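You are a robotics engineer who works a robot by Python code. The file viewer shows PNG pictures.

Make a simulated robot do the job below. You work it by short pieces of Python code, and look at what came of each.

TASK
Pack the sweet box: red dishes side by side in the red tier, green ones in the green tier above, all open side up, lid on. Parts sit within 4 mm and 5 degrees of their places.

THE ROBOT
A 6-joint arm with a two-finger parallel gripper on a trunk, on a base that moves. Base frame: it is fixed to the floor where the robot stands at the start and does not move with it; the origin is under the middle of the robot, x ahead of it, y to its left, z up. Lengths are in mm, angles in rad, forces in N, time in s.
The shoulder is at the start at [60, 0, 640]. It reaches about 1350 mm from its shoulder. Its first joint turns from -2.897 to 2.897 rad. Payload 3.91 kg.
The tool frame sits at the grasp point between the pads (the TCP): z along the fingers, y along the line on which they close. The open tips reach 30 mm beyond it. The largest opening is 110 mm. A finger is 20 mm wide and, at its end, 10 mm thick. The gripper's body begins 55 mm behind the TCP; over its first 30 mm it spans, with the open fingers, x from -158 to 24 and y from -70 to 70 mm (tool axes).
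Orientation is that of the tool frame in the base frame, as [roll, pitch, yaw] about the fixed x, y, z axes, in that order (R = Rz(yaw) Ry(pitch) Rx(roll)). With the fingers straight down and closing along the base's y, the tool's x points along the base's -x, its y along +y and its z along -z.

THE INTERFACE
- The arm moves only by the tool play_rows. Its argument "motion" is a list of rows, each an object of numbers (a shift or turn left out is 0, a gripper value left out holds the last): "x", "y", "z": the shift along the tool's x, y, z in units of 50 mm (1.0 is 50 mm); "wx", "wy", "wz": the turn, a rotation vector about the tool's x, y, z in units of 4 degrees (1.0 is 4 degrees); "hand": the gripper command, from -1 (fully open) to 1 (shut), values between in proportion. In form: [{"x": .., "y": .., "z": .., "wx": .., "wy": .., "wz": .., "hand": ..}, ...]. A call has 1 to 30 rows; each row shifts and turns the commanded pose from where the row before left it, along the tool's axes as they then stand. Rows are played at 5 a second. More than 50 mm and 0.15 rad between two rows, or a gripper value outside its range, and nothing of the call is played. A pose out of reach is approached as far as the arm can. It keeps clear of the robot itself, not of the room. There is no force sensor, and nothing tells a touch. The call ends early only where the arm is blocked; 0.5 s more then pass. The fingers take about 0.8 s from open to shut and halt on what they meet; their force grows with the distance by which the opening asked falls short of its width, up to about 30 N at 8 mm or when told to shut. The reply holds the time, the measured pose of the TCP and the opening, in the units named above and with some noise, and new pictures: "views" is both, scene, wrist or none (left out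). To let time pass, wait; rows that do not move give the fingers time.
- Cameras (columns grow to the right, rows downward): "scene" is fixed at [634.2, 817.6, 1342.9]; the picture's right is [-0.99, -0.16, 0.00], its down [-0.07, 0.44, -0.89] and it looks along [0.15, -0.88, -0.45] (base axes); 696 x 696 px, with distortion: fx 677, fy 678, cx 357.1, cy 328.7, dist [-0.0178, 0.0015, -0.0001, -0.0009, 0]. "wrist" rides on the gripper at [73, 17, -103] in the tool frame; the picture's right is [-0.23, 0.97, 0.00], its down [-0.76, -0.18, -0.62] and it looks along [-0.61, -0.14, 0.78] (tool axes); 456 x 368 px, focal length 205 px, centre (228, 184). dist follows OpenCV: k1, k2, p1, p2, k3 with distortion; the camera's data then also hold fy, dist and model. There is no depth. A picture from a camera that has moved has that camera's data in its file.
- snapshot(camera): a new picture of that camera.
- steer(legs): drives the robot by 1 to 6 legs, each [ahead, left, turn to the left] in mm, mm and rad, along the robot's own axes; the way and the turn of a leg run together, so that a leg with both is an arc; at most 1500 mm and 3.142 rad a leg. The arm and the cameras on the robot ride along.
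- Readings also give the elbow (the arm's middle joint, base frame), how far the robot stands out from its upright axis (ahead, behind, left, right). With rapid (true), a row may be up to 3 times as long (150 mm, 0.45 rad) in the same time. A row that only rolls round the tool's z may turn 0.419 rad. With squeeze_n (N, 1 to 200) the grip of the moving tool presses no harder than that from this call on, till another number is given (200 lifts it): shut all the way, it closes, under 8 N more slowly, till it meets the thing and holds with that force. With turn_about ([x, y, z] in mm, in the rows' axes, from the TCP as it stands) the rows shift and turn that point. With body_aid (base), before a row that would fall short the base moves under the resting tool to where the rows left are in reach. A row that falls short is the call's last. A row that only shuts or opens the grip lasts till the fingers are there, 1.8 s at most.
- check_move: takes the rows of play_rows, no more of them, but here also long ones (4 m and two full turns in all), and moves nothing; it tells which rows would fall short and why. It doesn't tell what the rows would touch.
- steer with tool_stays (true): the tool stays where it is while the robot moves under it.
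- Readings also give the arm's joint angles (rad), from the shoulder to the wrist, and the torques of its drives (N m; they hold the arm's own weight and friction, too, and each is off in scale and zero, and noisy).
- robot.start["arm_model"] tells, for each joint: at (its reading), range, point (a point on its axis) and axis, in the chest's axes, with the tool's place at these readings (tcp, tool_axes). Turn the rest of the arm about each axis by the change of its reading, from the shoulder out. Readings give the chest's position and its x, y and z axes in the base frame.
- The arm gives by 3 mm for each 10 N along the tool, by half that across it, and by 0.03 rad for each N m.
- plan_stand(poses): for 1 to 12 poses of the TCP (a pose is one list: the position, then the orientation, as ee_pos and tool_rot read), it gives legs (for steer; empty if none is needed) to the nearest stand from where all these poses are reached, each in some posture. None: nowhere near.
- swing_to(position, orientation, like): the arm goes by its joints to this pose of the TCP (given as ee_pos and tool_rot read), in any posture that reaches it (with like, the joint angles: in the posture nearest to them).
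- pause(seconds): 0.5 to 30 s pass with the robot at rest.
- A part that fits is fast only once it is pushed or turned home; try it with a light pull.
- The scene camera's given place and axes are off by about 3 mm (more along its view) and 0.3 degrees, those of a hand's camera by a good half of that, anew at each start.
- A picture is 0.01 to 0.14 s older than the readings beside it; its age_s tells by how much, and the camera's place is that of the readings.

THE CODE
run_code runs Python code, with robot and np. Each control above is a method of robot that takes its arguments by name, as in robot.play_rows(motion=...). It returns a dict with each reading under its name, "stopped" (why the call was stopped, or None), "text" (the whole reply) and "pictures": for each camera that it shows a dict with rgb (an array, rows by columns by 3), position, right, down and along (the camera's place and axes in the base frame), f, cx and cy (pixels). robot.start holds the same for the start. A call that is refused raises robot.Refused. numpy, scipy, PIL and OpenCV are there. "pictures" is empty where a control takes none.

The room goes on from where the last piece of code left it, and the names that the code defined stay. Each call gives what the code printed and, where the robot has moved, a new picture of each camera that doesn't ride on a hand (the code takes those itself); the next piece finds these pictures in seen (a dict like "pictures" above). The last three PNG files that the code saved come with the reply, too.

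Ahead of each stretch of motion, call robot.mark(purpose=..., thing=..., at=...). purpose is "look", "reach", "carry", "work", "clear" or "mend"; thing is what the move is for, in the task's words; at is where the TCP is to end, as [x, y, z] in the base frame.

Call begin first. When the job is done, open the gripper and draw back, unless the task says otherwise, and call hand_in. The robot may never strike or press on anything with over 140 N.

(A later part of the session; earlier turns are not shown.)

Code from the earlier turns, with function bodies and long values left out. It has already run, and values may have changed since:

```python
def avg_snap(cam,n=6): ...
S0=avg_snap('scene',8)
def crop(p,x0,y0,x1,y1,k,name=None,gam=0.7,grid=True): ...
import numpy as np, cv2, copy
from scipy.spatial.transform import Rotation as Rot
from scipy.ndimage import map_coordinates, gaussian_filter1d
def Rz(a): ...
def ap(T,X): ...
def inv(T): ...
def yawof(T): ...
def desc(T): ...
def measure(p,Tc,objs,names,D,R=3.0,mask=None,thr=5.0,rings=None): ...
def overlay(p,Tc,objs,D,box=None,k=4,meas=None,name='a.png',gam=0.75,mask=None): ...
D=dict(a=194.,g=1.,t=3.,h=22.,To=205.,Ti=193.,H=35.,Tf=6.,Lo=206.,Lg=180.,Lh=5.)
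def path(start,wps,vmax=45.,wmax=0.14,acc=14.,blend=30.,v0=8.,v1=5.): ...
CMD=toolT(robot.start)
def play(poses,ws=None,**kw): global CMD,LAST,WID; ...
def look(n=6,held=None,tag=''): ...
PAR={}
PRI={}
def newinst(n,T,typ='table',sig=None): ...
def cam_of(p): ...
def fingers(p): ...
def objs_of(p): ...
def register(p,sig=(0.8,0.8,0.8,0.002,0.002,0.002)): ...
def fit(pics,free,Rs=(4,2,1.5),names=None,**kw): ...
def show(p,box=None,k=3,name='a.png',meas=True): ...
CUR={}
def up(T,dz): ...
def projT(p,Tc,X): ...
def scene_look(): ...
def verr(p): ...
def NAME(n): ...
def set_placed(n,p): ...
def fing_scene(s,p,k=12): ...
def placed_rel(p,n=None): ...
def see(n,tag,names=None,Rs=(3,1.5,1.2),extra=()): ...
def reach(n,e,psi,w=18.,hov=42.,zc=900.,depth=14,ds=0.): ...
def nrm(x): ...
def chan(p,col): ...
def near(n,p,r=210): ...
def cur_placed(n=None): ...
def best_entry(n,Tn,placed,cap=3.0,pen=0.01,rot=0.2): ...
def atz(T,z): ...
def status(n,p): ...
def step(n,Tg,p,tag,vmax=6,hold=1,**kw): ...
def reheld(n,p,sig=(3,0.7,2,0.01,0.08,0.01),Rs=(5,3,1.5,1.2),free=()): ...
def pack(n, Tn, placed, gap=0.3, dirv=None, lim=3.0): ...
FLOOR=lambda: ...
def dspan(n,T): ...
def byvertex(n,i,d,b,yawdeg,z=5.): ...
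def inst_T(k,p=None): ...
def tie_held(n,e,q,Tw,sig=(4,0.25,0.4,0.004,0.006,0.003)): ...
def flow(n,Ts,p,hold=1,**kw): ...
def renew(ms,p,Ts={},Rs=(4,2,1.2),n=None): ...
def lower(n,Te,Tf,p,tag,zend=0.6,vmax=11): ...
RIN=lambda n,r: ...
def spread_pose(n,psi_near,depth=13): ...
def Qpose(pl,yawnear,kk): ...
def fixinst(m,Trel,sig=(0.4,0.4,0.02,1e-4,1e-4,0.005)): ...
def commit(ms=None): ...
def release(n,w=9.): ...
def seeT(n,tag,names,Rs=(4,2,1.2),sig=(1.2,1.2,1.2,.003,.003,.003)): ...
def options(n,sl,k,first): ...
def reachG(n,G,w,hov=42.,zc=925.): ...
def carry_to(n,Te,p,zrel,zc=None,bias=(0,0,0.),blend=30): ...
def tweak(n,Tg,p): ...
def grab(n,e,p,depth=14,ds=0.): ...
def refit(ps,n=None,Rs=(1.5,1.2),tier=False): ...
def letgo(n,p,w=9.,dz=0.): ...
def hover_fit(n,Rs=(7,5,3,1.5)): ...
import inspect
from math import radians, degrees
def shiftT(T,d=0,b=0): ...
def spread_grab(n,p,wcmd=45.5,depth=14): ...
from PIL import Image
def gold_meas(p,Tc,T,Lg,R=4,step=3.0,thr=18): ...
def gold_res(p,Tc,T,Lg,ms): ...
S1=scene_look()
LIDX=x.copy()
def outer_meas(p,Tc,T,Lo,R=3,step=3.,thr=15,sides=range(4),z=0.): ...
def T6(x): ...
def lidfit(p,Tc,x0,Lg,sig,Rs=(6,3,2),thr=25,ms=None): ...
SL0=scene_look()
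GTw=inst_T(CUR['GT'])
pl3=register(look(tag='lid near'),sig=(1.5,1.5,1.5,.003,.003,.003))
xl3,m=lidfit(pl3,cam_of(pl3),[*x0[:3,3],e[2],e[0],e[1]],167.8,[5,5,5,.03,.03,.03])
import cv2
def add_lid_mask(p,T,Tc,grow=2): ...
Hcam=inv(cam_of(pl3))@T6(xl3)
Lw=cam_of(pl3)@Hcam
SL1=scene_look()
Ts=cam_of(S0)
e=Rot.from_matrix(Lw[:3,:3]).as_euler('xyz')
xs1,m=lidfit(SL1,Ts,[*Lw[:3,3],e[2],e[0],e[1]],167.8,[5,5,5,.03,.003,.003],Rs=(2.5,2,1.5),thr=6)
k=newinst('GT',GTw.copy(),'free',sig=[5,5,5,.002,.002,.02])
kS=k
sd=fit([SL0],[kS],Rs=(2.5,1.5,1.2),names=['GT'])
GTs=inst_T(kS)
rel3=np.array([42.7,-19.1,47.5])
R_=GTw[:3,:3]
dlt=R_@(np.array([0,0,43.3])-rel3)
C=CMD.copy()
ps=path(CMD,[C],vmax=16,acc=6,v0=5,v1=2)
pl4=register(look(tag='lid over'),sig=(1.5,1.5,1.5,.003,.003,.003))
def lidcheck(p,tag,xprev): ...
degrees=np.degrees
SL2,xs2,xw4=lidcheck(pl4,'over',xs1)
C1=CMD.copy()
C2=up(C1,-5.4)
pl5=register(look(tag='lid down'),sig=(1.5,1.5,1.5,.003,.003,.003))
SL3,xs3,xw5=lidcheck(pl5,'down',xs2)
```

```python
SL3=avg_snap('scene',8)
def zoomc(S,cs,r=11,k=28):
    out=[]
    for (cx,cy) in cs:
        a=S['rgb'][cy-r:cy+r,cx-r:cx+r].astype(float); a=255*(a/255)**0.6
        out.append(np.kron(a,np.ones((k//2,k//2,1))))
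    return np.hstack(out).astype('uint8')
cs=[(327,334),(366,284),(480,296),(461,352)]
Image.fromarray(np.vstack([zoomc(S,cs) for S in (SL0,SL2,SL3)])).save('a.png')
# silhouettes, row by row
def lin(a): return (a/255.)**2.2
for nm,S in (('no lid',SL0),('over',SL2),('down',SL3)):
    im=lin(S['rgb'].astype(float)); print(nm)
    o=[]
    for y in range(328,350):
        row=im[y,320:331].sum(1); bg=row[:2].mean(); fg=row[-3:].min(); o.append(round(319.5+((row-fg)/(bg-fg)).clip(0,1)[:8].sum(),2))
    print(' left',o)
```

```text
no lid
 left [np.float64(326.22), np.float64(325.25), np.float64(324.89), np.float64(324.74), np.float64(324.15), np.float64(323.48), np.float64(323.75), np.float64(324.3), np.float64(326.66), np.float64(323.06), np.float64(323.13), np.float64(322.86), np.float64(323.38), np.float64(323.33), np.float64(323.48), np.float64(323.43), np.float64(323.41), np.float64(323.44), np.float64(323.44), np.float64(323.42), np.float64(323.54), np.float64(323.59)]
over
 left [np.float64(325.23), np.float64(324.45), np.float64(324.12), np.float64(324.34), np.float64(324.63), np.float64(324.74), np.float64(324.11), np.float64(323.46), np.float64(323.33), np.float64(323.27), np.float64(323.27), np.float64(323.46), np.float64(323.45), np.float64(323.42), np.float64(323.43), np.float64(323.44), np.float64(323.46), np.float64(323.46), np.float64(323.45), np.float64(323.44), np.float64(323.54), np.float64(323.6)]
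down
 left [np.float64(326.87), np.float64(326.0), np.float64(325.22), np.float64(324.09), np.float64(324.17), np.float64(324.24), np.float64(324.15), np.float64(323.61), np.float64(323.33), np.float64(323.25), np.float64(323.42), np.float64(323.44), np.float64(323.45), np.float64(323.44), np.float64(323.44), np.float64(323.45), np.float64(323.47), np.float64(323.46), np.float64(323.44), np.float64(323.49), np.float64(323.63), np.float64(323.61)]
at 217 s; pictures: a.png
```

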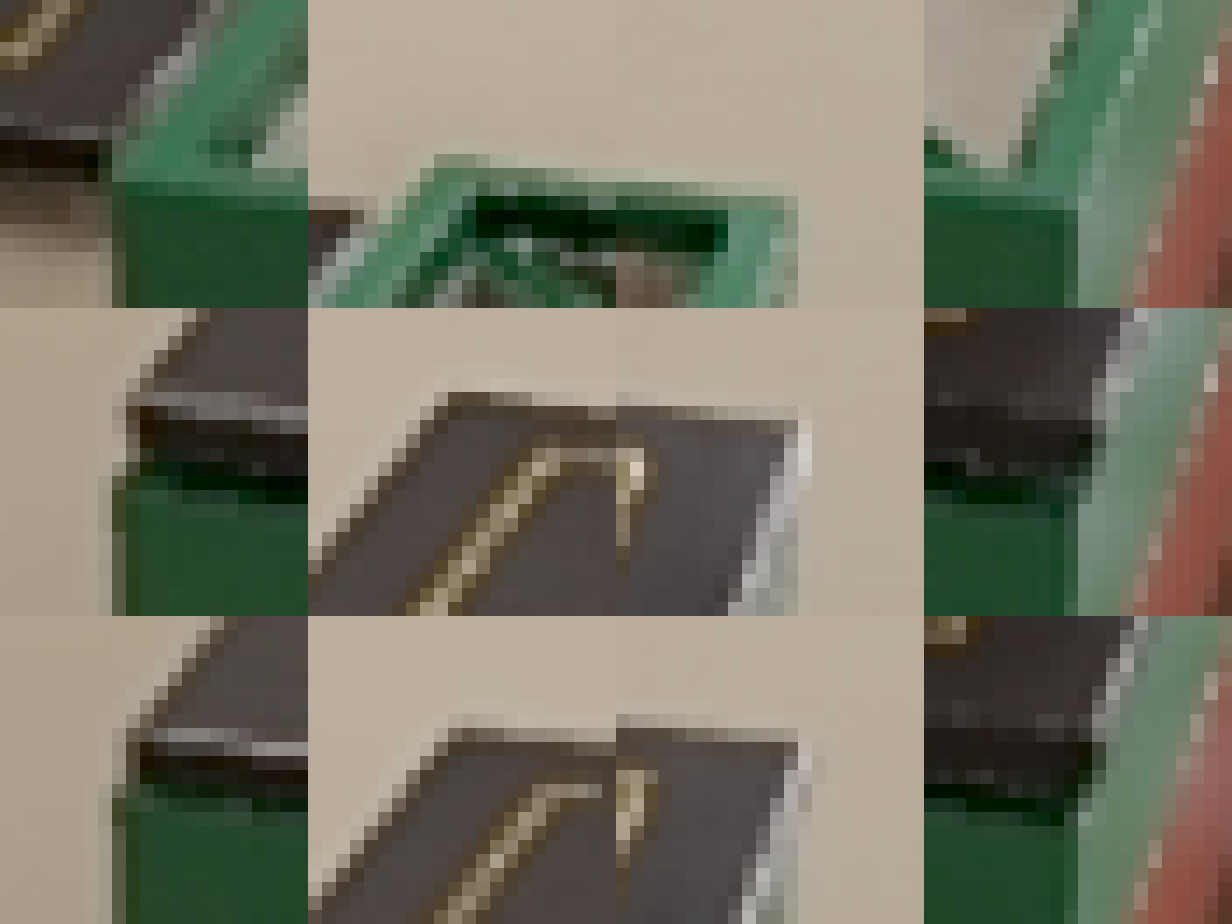

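```python
def sh(T,dx,dy,dz): T=T.copy(); T[:3,3]+=R_@np.array([dx,dy,dz]); return T
A=CMD.copy()
robot.mark(purpose='work',thing='lid',at=sh(A,1.8,0,3)[:3,3].round().tolist())
play([sh(A,0.4,0,2.4),sh(A,1.4,0,3.0),sh(A,2.1,0,2.6),sh(A,2.0,0,1.2),sh(A,1.8,0,0),sh(A,1.8,0,0)])
pl6=register(look(tag='lid home'),sig=(1.5,1.5,1.5,.003,.003,.003))
SL4,xs4,xw6=lidcheck(pl6,'home',xs3)
crop(SL4,310,255,500,405,7,'a.png',grid=False)
Image.fromarray(np.vstack([zoomc(S,cs) for S in (SL0,SL3,SL4)])).save('b.png')
```

```text
t 218.3 rows 6 pos [705.2, -140.5, 921.4] psi -142.99 err [-0.68  0.44  3.1 ] [ 0.29  0.06 -0.03] w 27.1 tq [-0.4, -21.1, 0.66, -20.02, 0.2, 0.06, 0.04]
lid [ 705.23 -139.63  887.65] [-8.39 -0.19  0.33] n [20 33 41 16] med 0.07 sd [0.05 0.11 0.08] [0.04 0.21 0.15]
 in hand [ 0.31 -0.17 33.69 45.33  0.32  0.05]
 camdata [-0.08 -0.93 41.32]  read [-0.76  0.02 40.19]  cmd [ 1.6   1.31 36.9 ]
lid [ 706.99 -139.41  888.39] [-8.3   0.02  0.09] n [16 51 48 51] med 0.03 sd [0.1  1.1  0.51] [0.09 0.08 0.1 ]
 scene [ 1.35 -0.46 40.28] slid along sight to the readings [ 1.29 -0.19 40.41] yaw -0.07 wrist yaw -0.08
lid home     vis [-0.76  0.99  3.04] [0.21 0.01 0.07] camdata [-1.87  0.14  4.81] [ 0.31 -0.01  0.1 ] read [-0.68  0.44  3.1 ] [ 0.29  0.06 -0.03]
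at 218 s; pictures: scene, a.png, b.png
```

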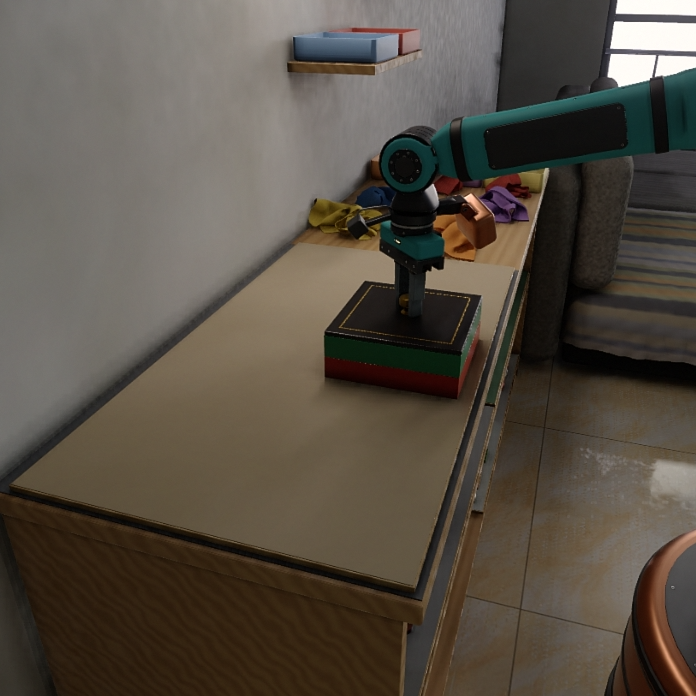

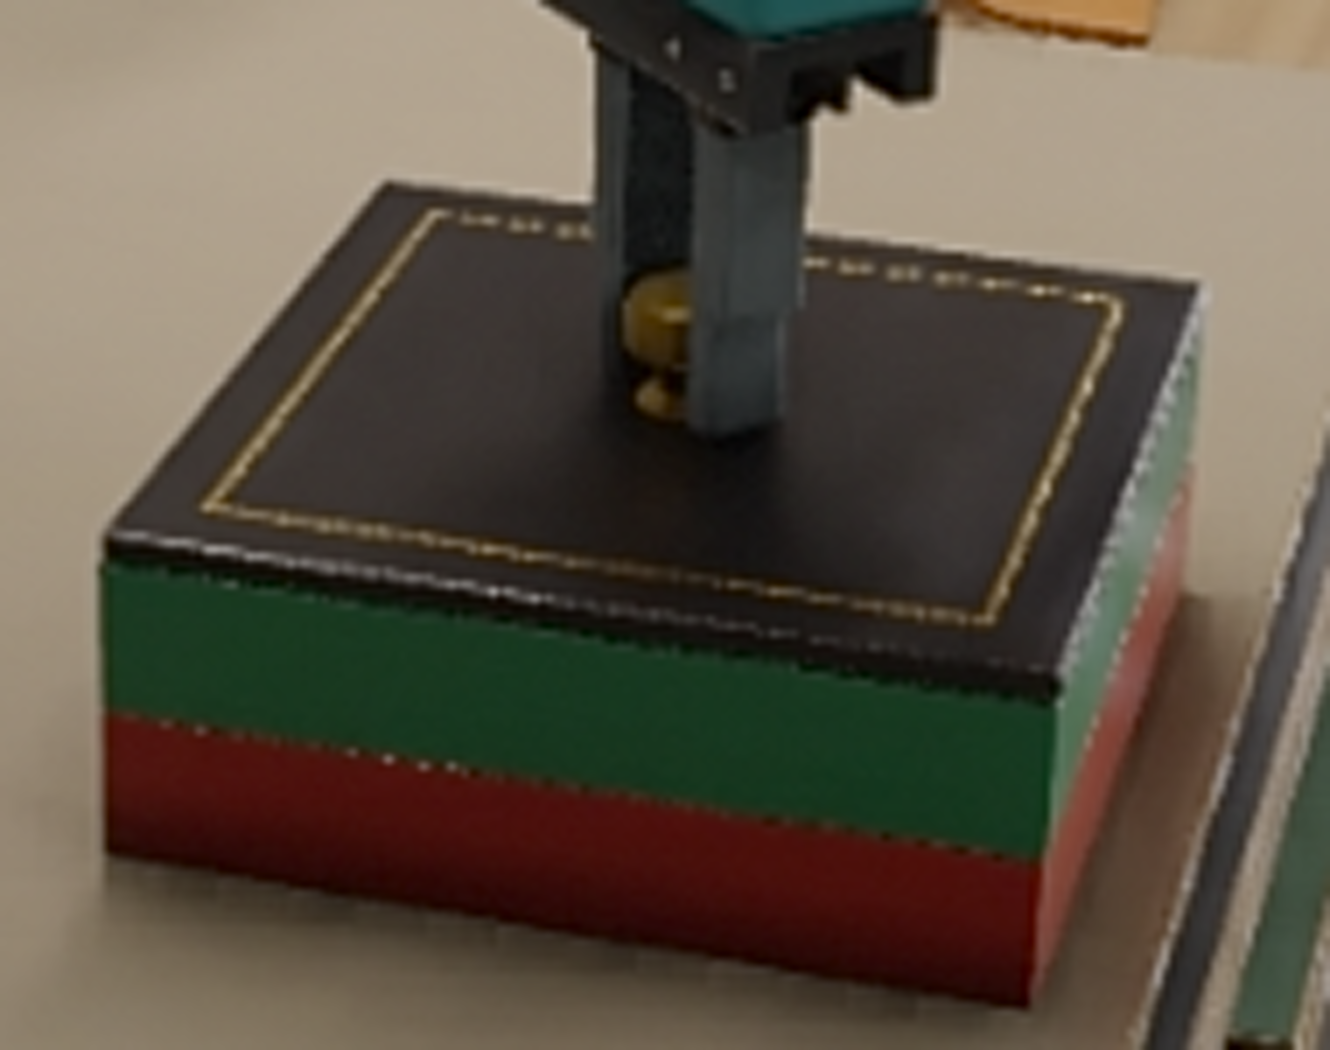

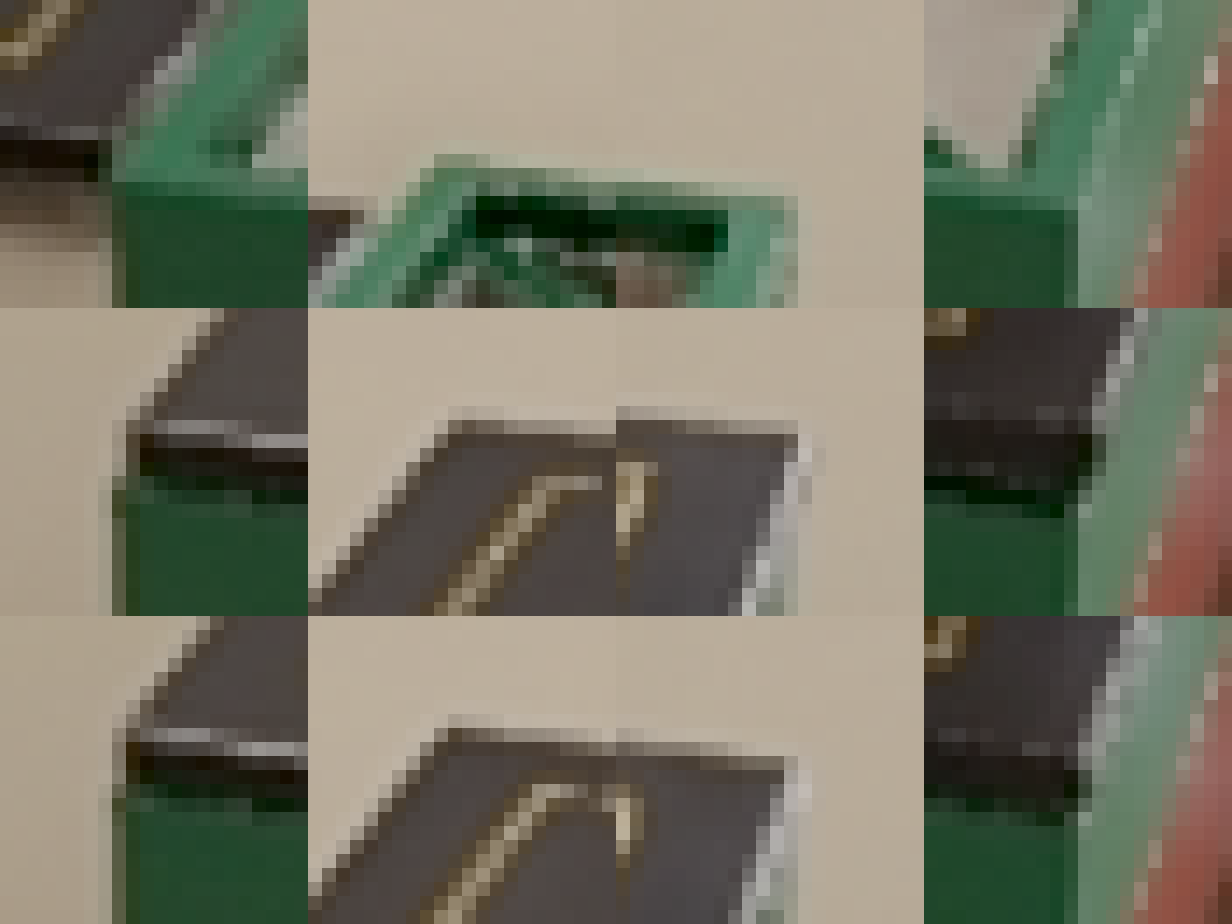

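```python
SL4=avg_snap('scene',8)
xt,m=lidfit(S1,Ts,[*LIDX[:4],0,0],167.8,[5,5,5,.03,.005,.005],Rs=(2.5,2,1.5),thr=6)
def prof(S,T,xs,zs,y=102.3):
    im=S['rgb'].astype(float); out=[]
    for z in zs:
        u=projT(S,Ts,ap(T,np.c_[xs,np.full(len(xs),y),np.full(len(xs),z)]))
        out.append([map_coordinates(im[...,c],[u[:,1],u[:,0]],order=3).mean() for c in range(3)])
    return np.array(out)
zs=np.arange(6,-20,-0.25); cols=[]
for S,T in ((S1,T6(xt)),(SL2,T6(xs2)),(SL3,T6(xs3)),(SL4,T6(xs4))):
    for xs in (np.arange(45,95,.5),np.arange(-25,25,.5),np.arange(-85,-35,.5)):
        P=prof(S,T,xs,zs,y=101.8); cols.append(np.repeat(np.repeat((255*(P.clip(0,255)/255)**0.5)[:,None,:],100,1),8,0))
    cols.append(np.full((len(zs)*8,12,3),255))
I=np.hstack(cols).astype('uint8').copy()
for z in range(6,-20,-2): cv2.putText(I,str(z),(2,int((6-z)*32)+4),0,0.4,(255,255,0),1)
Image.fromarray(I).save('a.png')
for nm,S,T in (('table',S1,T6(xt)),('over',SL2,T6(xs2)),('down',SL3,T6(xs3)),('home',SL4,T6(xs4))):
    o=[]
    for xs in (np.arange(45,95,.5),np.arange(-25,25,.5),np.arange(-85,-35,.5)):
        P=prof(S,T,xs,zs,y=101.8); g=P[:,1]-(P[:,0]+P[:,2])/2; o.append(zs[np.argmax((g>g[-8:].mean()/2)&(zs<-3))])
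    print(nm,o)
```

```text
lid [ 937.01 -293.31  819.62] [-8.42  0.04  0.02] n [ 1 51 50 51] med 0.05 sd [0.7  2.22 1.16] [0.19 0.19 0.13]
table [np.float64(-12.75), np.float64(-12.75), np.float64(-12.75)]
over [np.float64(-10.5), np.float64(-10.75), np.float64(-11.0)]
down [np.float64(-7.75), np.float64(-8.75), np.float64(-10.0)]
home [np.float64(-7.0), np.float64(-7.25), np.float64(-7.25)]
at 218 s; pictures: a.png
```

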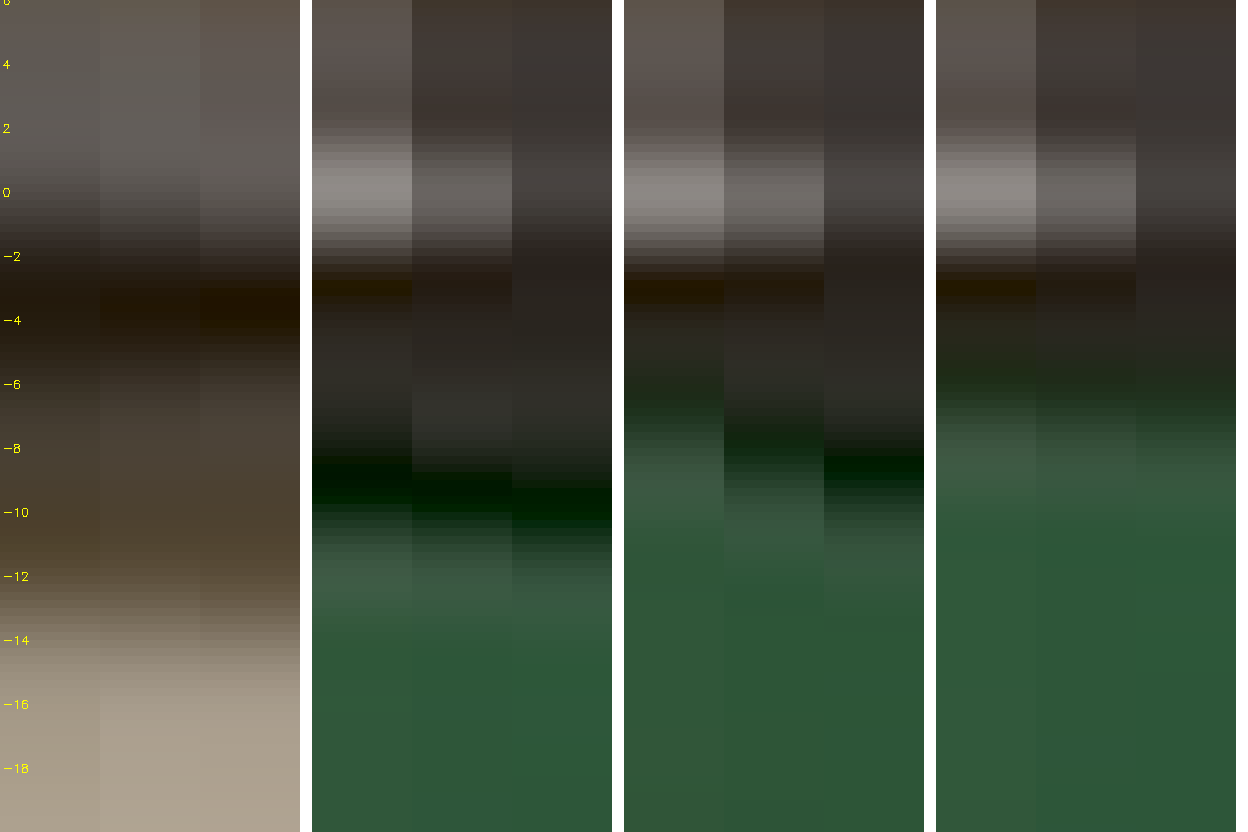

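```python
A=CMD.copy()
play([sh(A,-0.3,-0.3,-2),sh(A,-0.5,-0.5,-4),sh(A,-0.5,-0.5,-4)])
pl7=register(look(tag='lid press'),sig=(1.5,1.5,1.5,.003,.003,.003))
SL5,xs5,xw7=lidcheck(pl7,'press',xs4)
o=[]
for xs in (np.arange(45,95,.5),np.arange(-25,25,.5),np.arange(-85,-35,.5)):
    P=prof(SL5,T6(xs5),xs,zs,y=101.8); g=P[:,1]-(P[:,0]+P[:,2])/2; o.append(zs[np.argmax((g>g[-8:].mean()/2)&(zs<-3))])
print(o)
crop(SL5,310,255,500,405,7,'a.png',grid=False)
```

```text
t 219.0 rows 3 pos [705.1, -140.5, 921.3] psi -142.99 err [-0.22  0.87  7.  ] [ 0.29  0.13 -0.12] w 27.1 tq [-0.14, -18.68, 1.12, -13.72, 0.29, 0.96, -0.07]
lid [ 705.25 -139.62  887.67] [-8.39 -0.17  0.33] n [20 33 41 16] med 0.06 sd [0.05 0.11 0.08] [0.04 0.2  0.15]
 in hand [ 0.29 -0.15 33.64 45.33  0.39  0.11]
 camdata [-0.05 -0.92 41.34]  read [-0.85  0.01 40.09]  cmd [ 1.1   0.81 32.9 ]
lid [ 706.95 -139.45  888.36] [-8.31  0.01  0.07] n [14 51 46 51] med 0.05 sd [0.1  1.11 0.52] [0.09 0.09 0.1 ]
 scene [ 1.31 -0.5  40.25] slid along sight to the readings [ 1.24 -0.18 40.4 ] yaw -0.07 wrist yaw -0.08
lid press    vis [-0.22  1.44  7.01] [ 0.22  0.02 -0.03] camdata [-1.33  0.59  8.78] [0.31 0.01 0.  ] read [-0.22  0.87  7.  ] [ 0.29  0.13 -0.12]
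[np.float64(-7.0), np.float64(-7.25), np.float64(-7.25)]
at 219 s; pictures: scene, a.png
```

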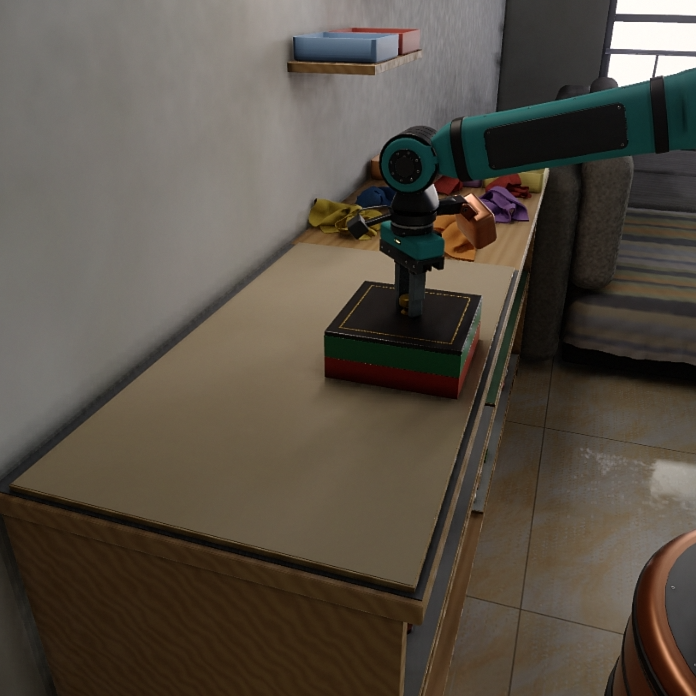

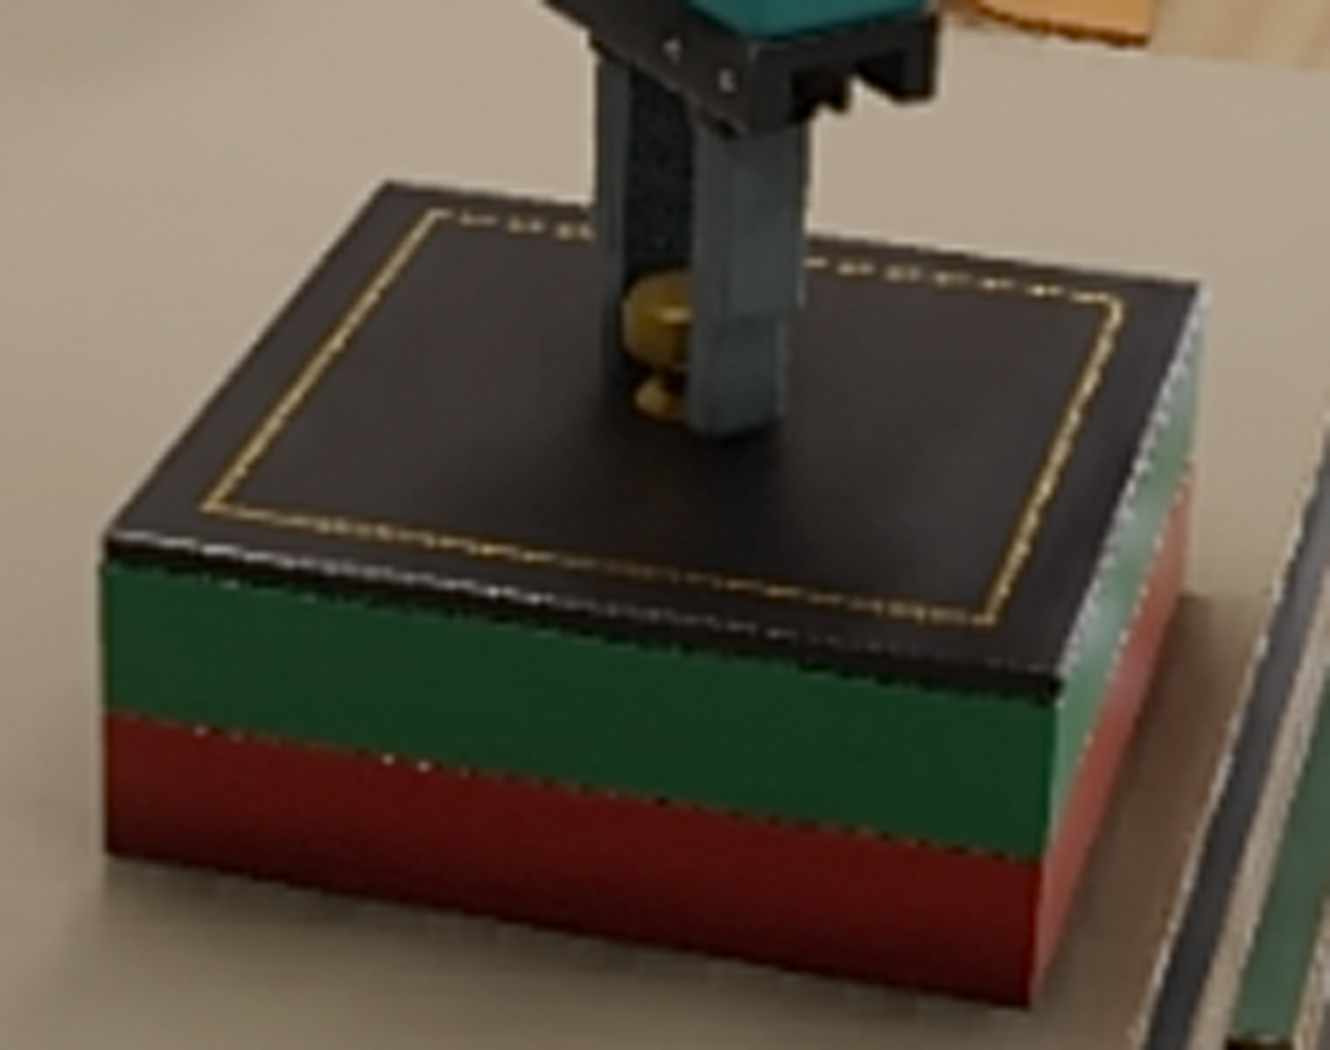

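```python
A=sh(CMD,0,0,6.3); E=sh(A,-130,0,130)
robot.mark(purpose='clear',thing='lid',at=E[:3,3].round().tolist())
ps=path(A,[up(A,70),E],blend=35,v0=6,v1=6)
w=list(np.linspace(56,110,len(ps)))
play([sh(CMD,0,0,3.5),A,A,A]+ps,[None,None,34.,48.]+w)
SF=avg_snap('scene',8)
xf,m=lidfit(SF,Ts,xs5,167.8,[5,5,5,.03,.005,.005],Rs=(2.5,2,1.5),thr=6)
print('shift since pressed',(xf[:3]-xs5[:3]).round(2),np.degrees(xf[3:]-xs5[3:]).round(2))
o=[]
for xs in (np.arange(45,95,.5),np.arange(-25,25,.5),np.arange(-85,-35,.5)):
    P=prof(SF,T6(xf),xs,zs,y=101.8); g=P[:,1]-(P[:,0]+P[:,2])/2; o.append(zs[np.argmax((g>g[-8:].mean()/2)&(zs<-3))])
print(o)
crop(SF,310,255,500,405,7,'a.png',grid=False)
Image.fromarray(robot.snapshot(camera='wrist')['pictures']['wrist']['rgb'].astype('uint8')).resize((912,736),Image.BICUBIC).save('b.png')
```

```text
t 222.5 rows 12 pos [575.6, -121.3, 1049.9] psi -143.22 err [-1.13  1.46 -0.77] [ 0.06  0.26 -0.09] w 110.1 tq [-0.24, -15.51, 0.71, -25.63, 0.14, 0.02, -0.07]
lid [ 706.89 -139.58  888.32] [-8.27  0.03  0.06] n [24 51 51 51] med 0.05 sd [0.1  1.07 0.51] [0.09 0.07 0.1 ]
shift since pressed [-0.05 -0.13 -0.05] [ 0.04  0.03 -0.02]
[np.float64(-7.0), np.float64(-7.25), np.float64(-7.25)]
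at 222 s; pictures: scene, a.png, b.png
```

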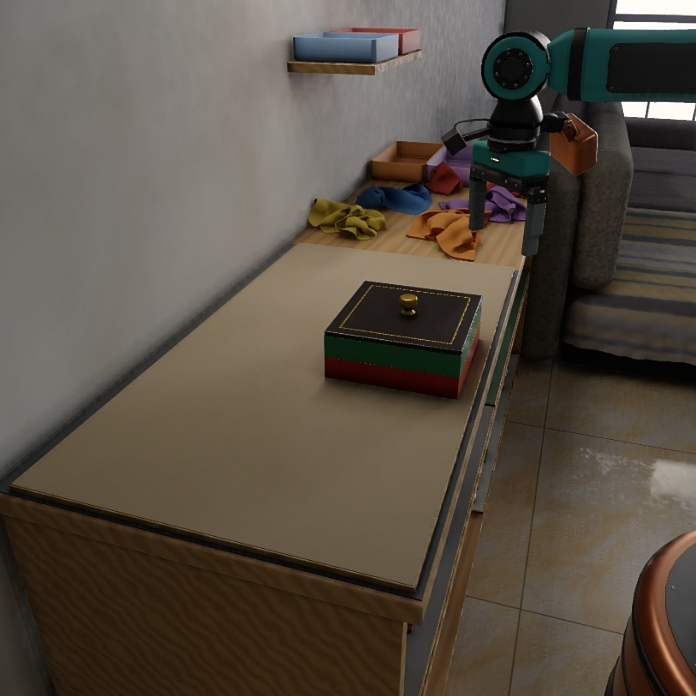

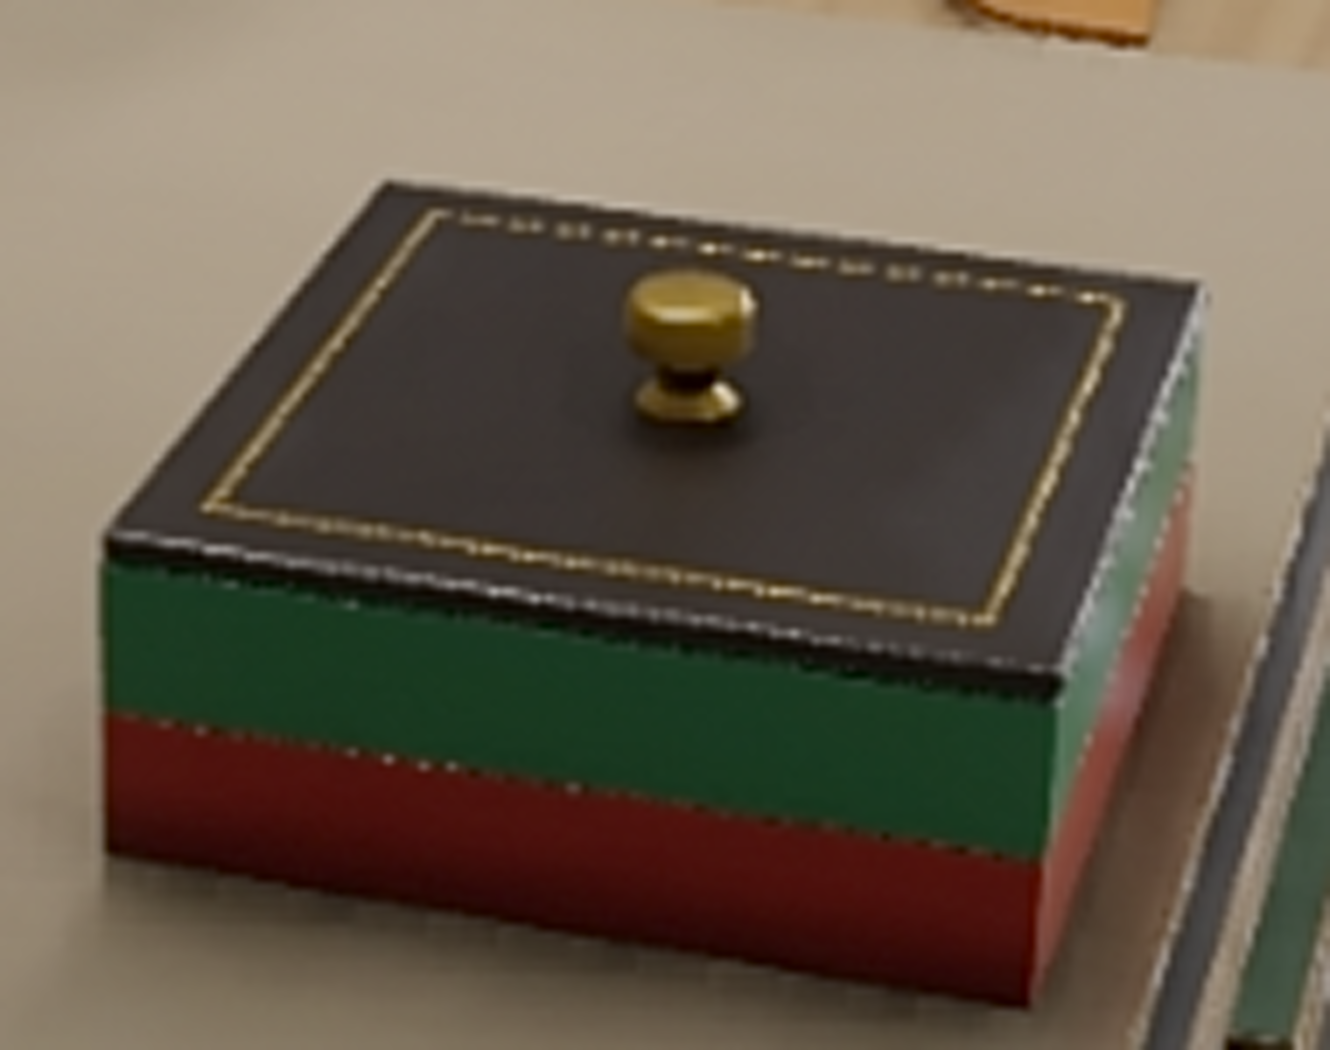

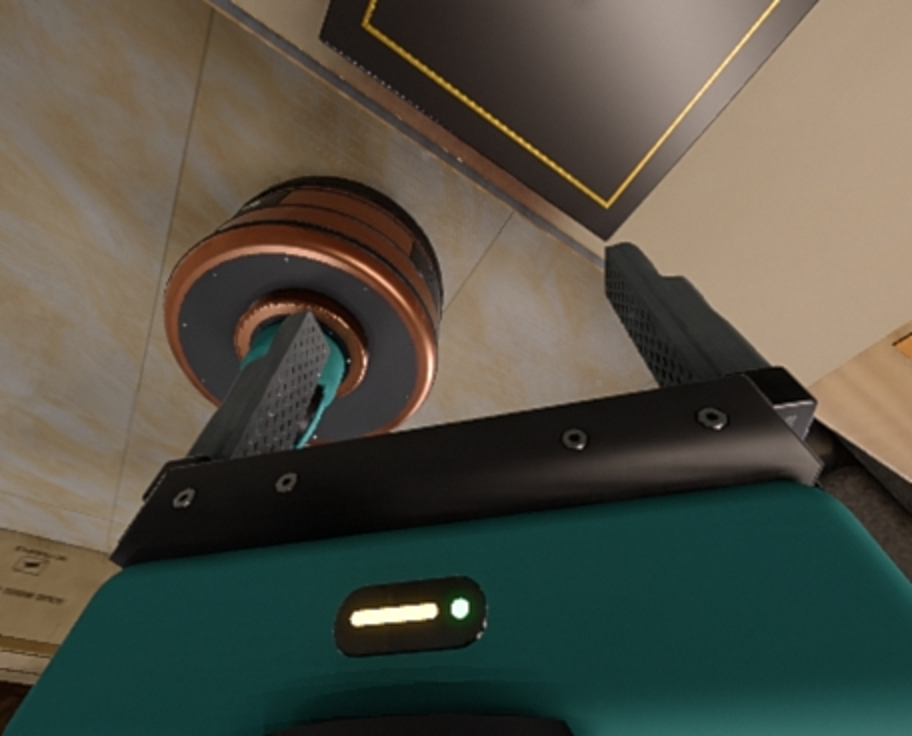

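Request:
hand_in()

```text
Handed in.
```

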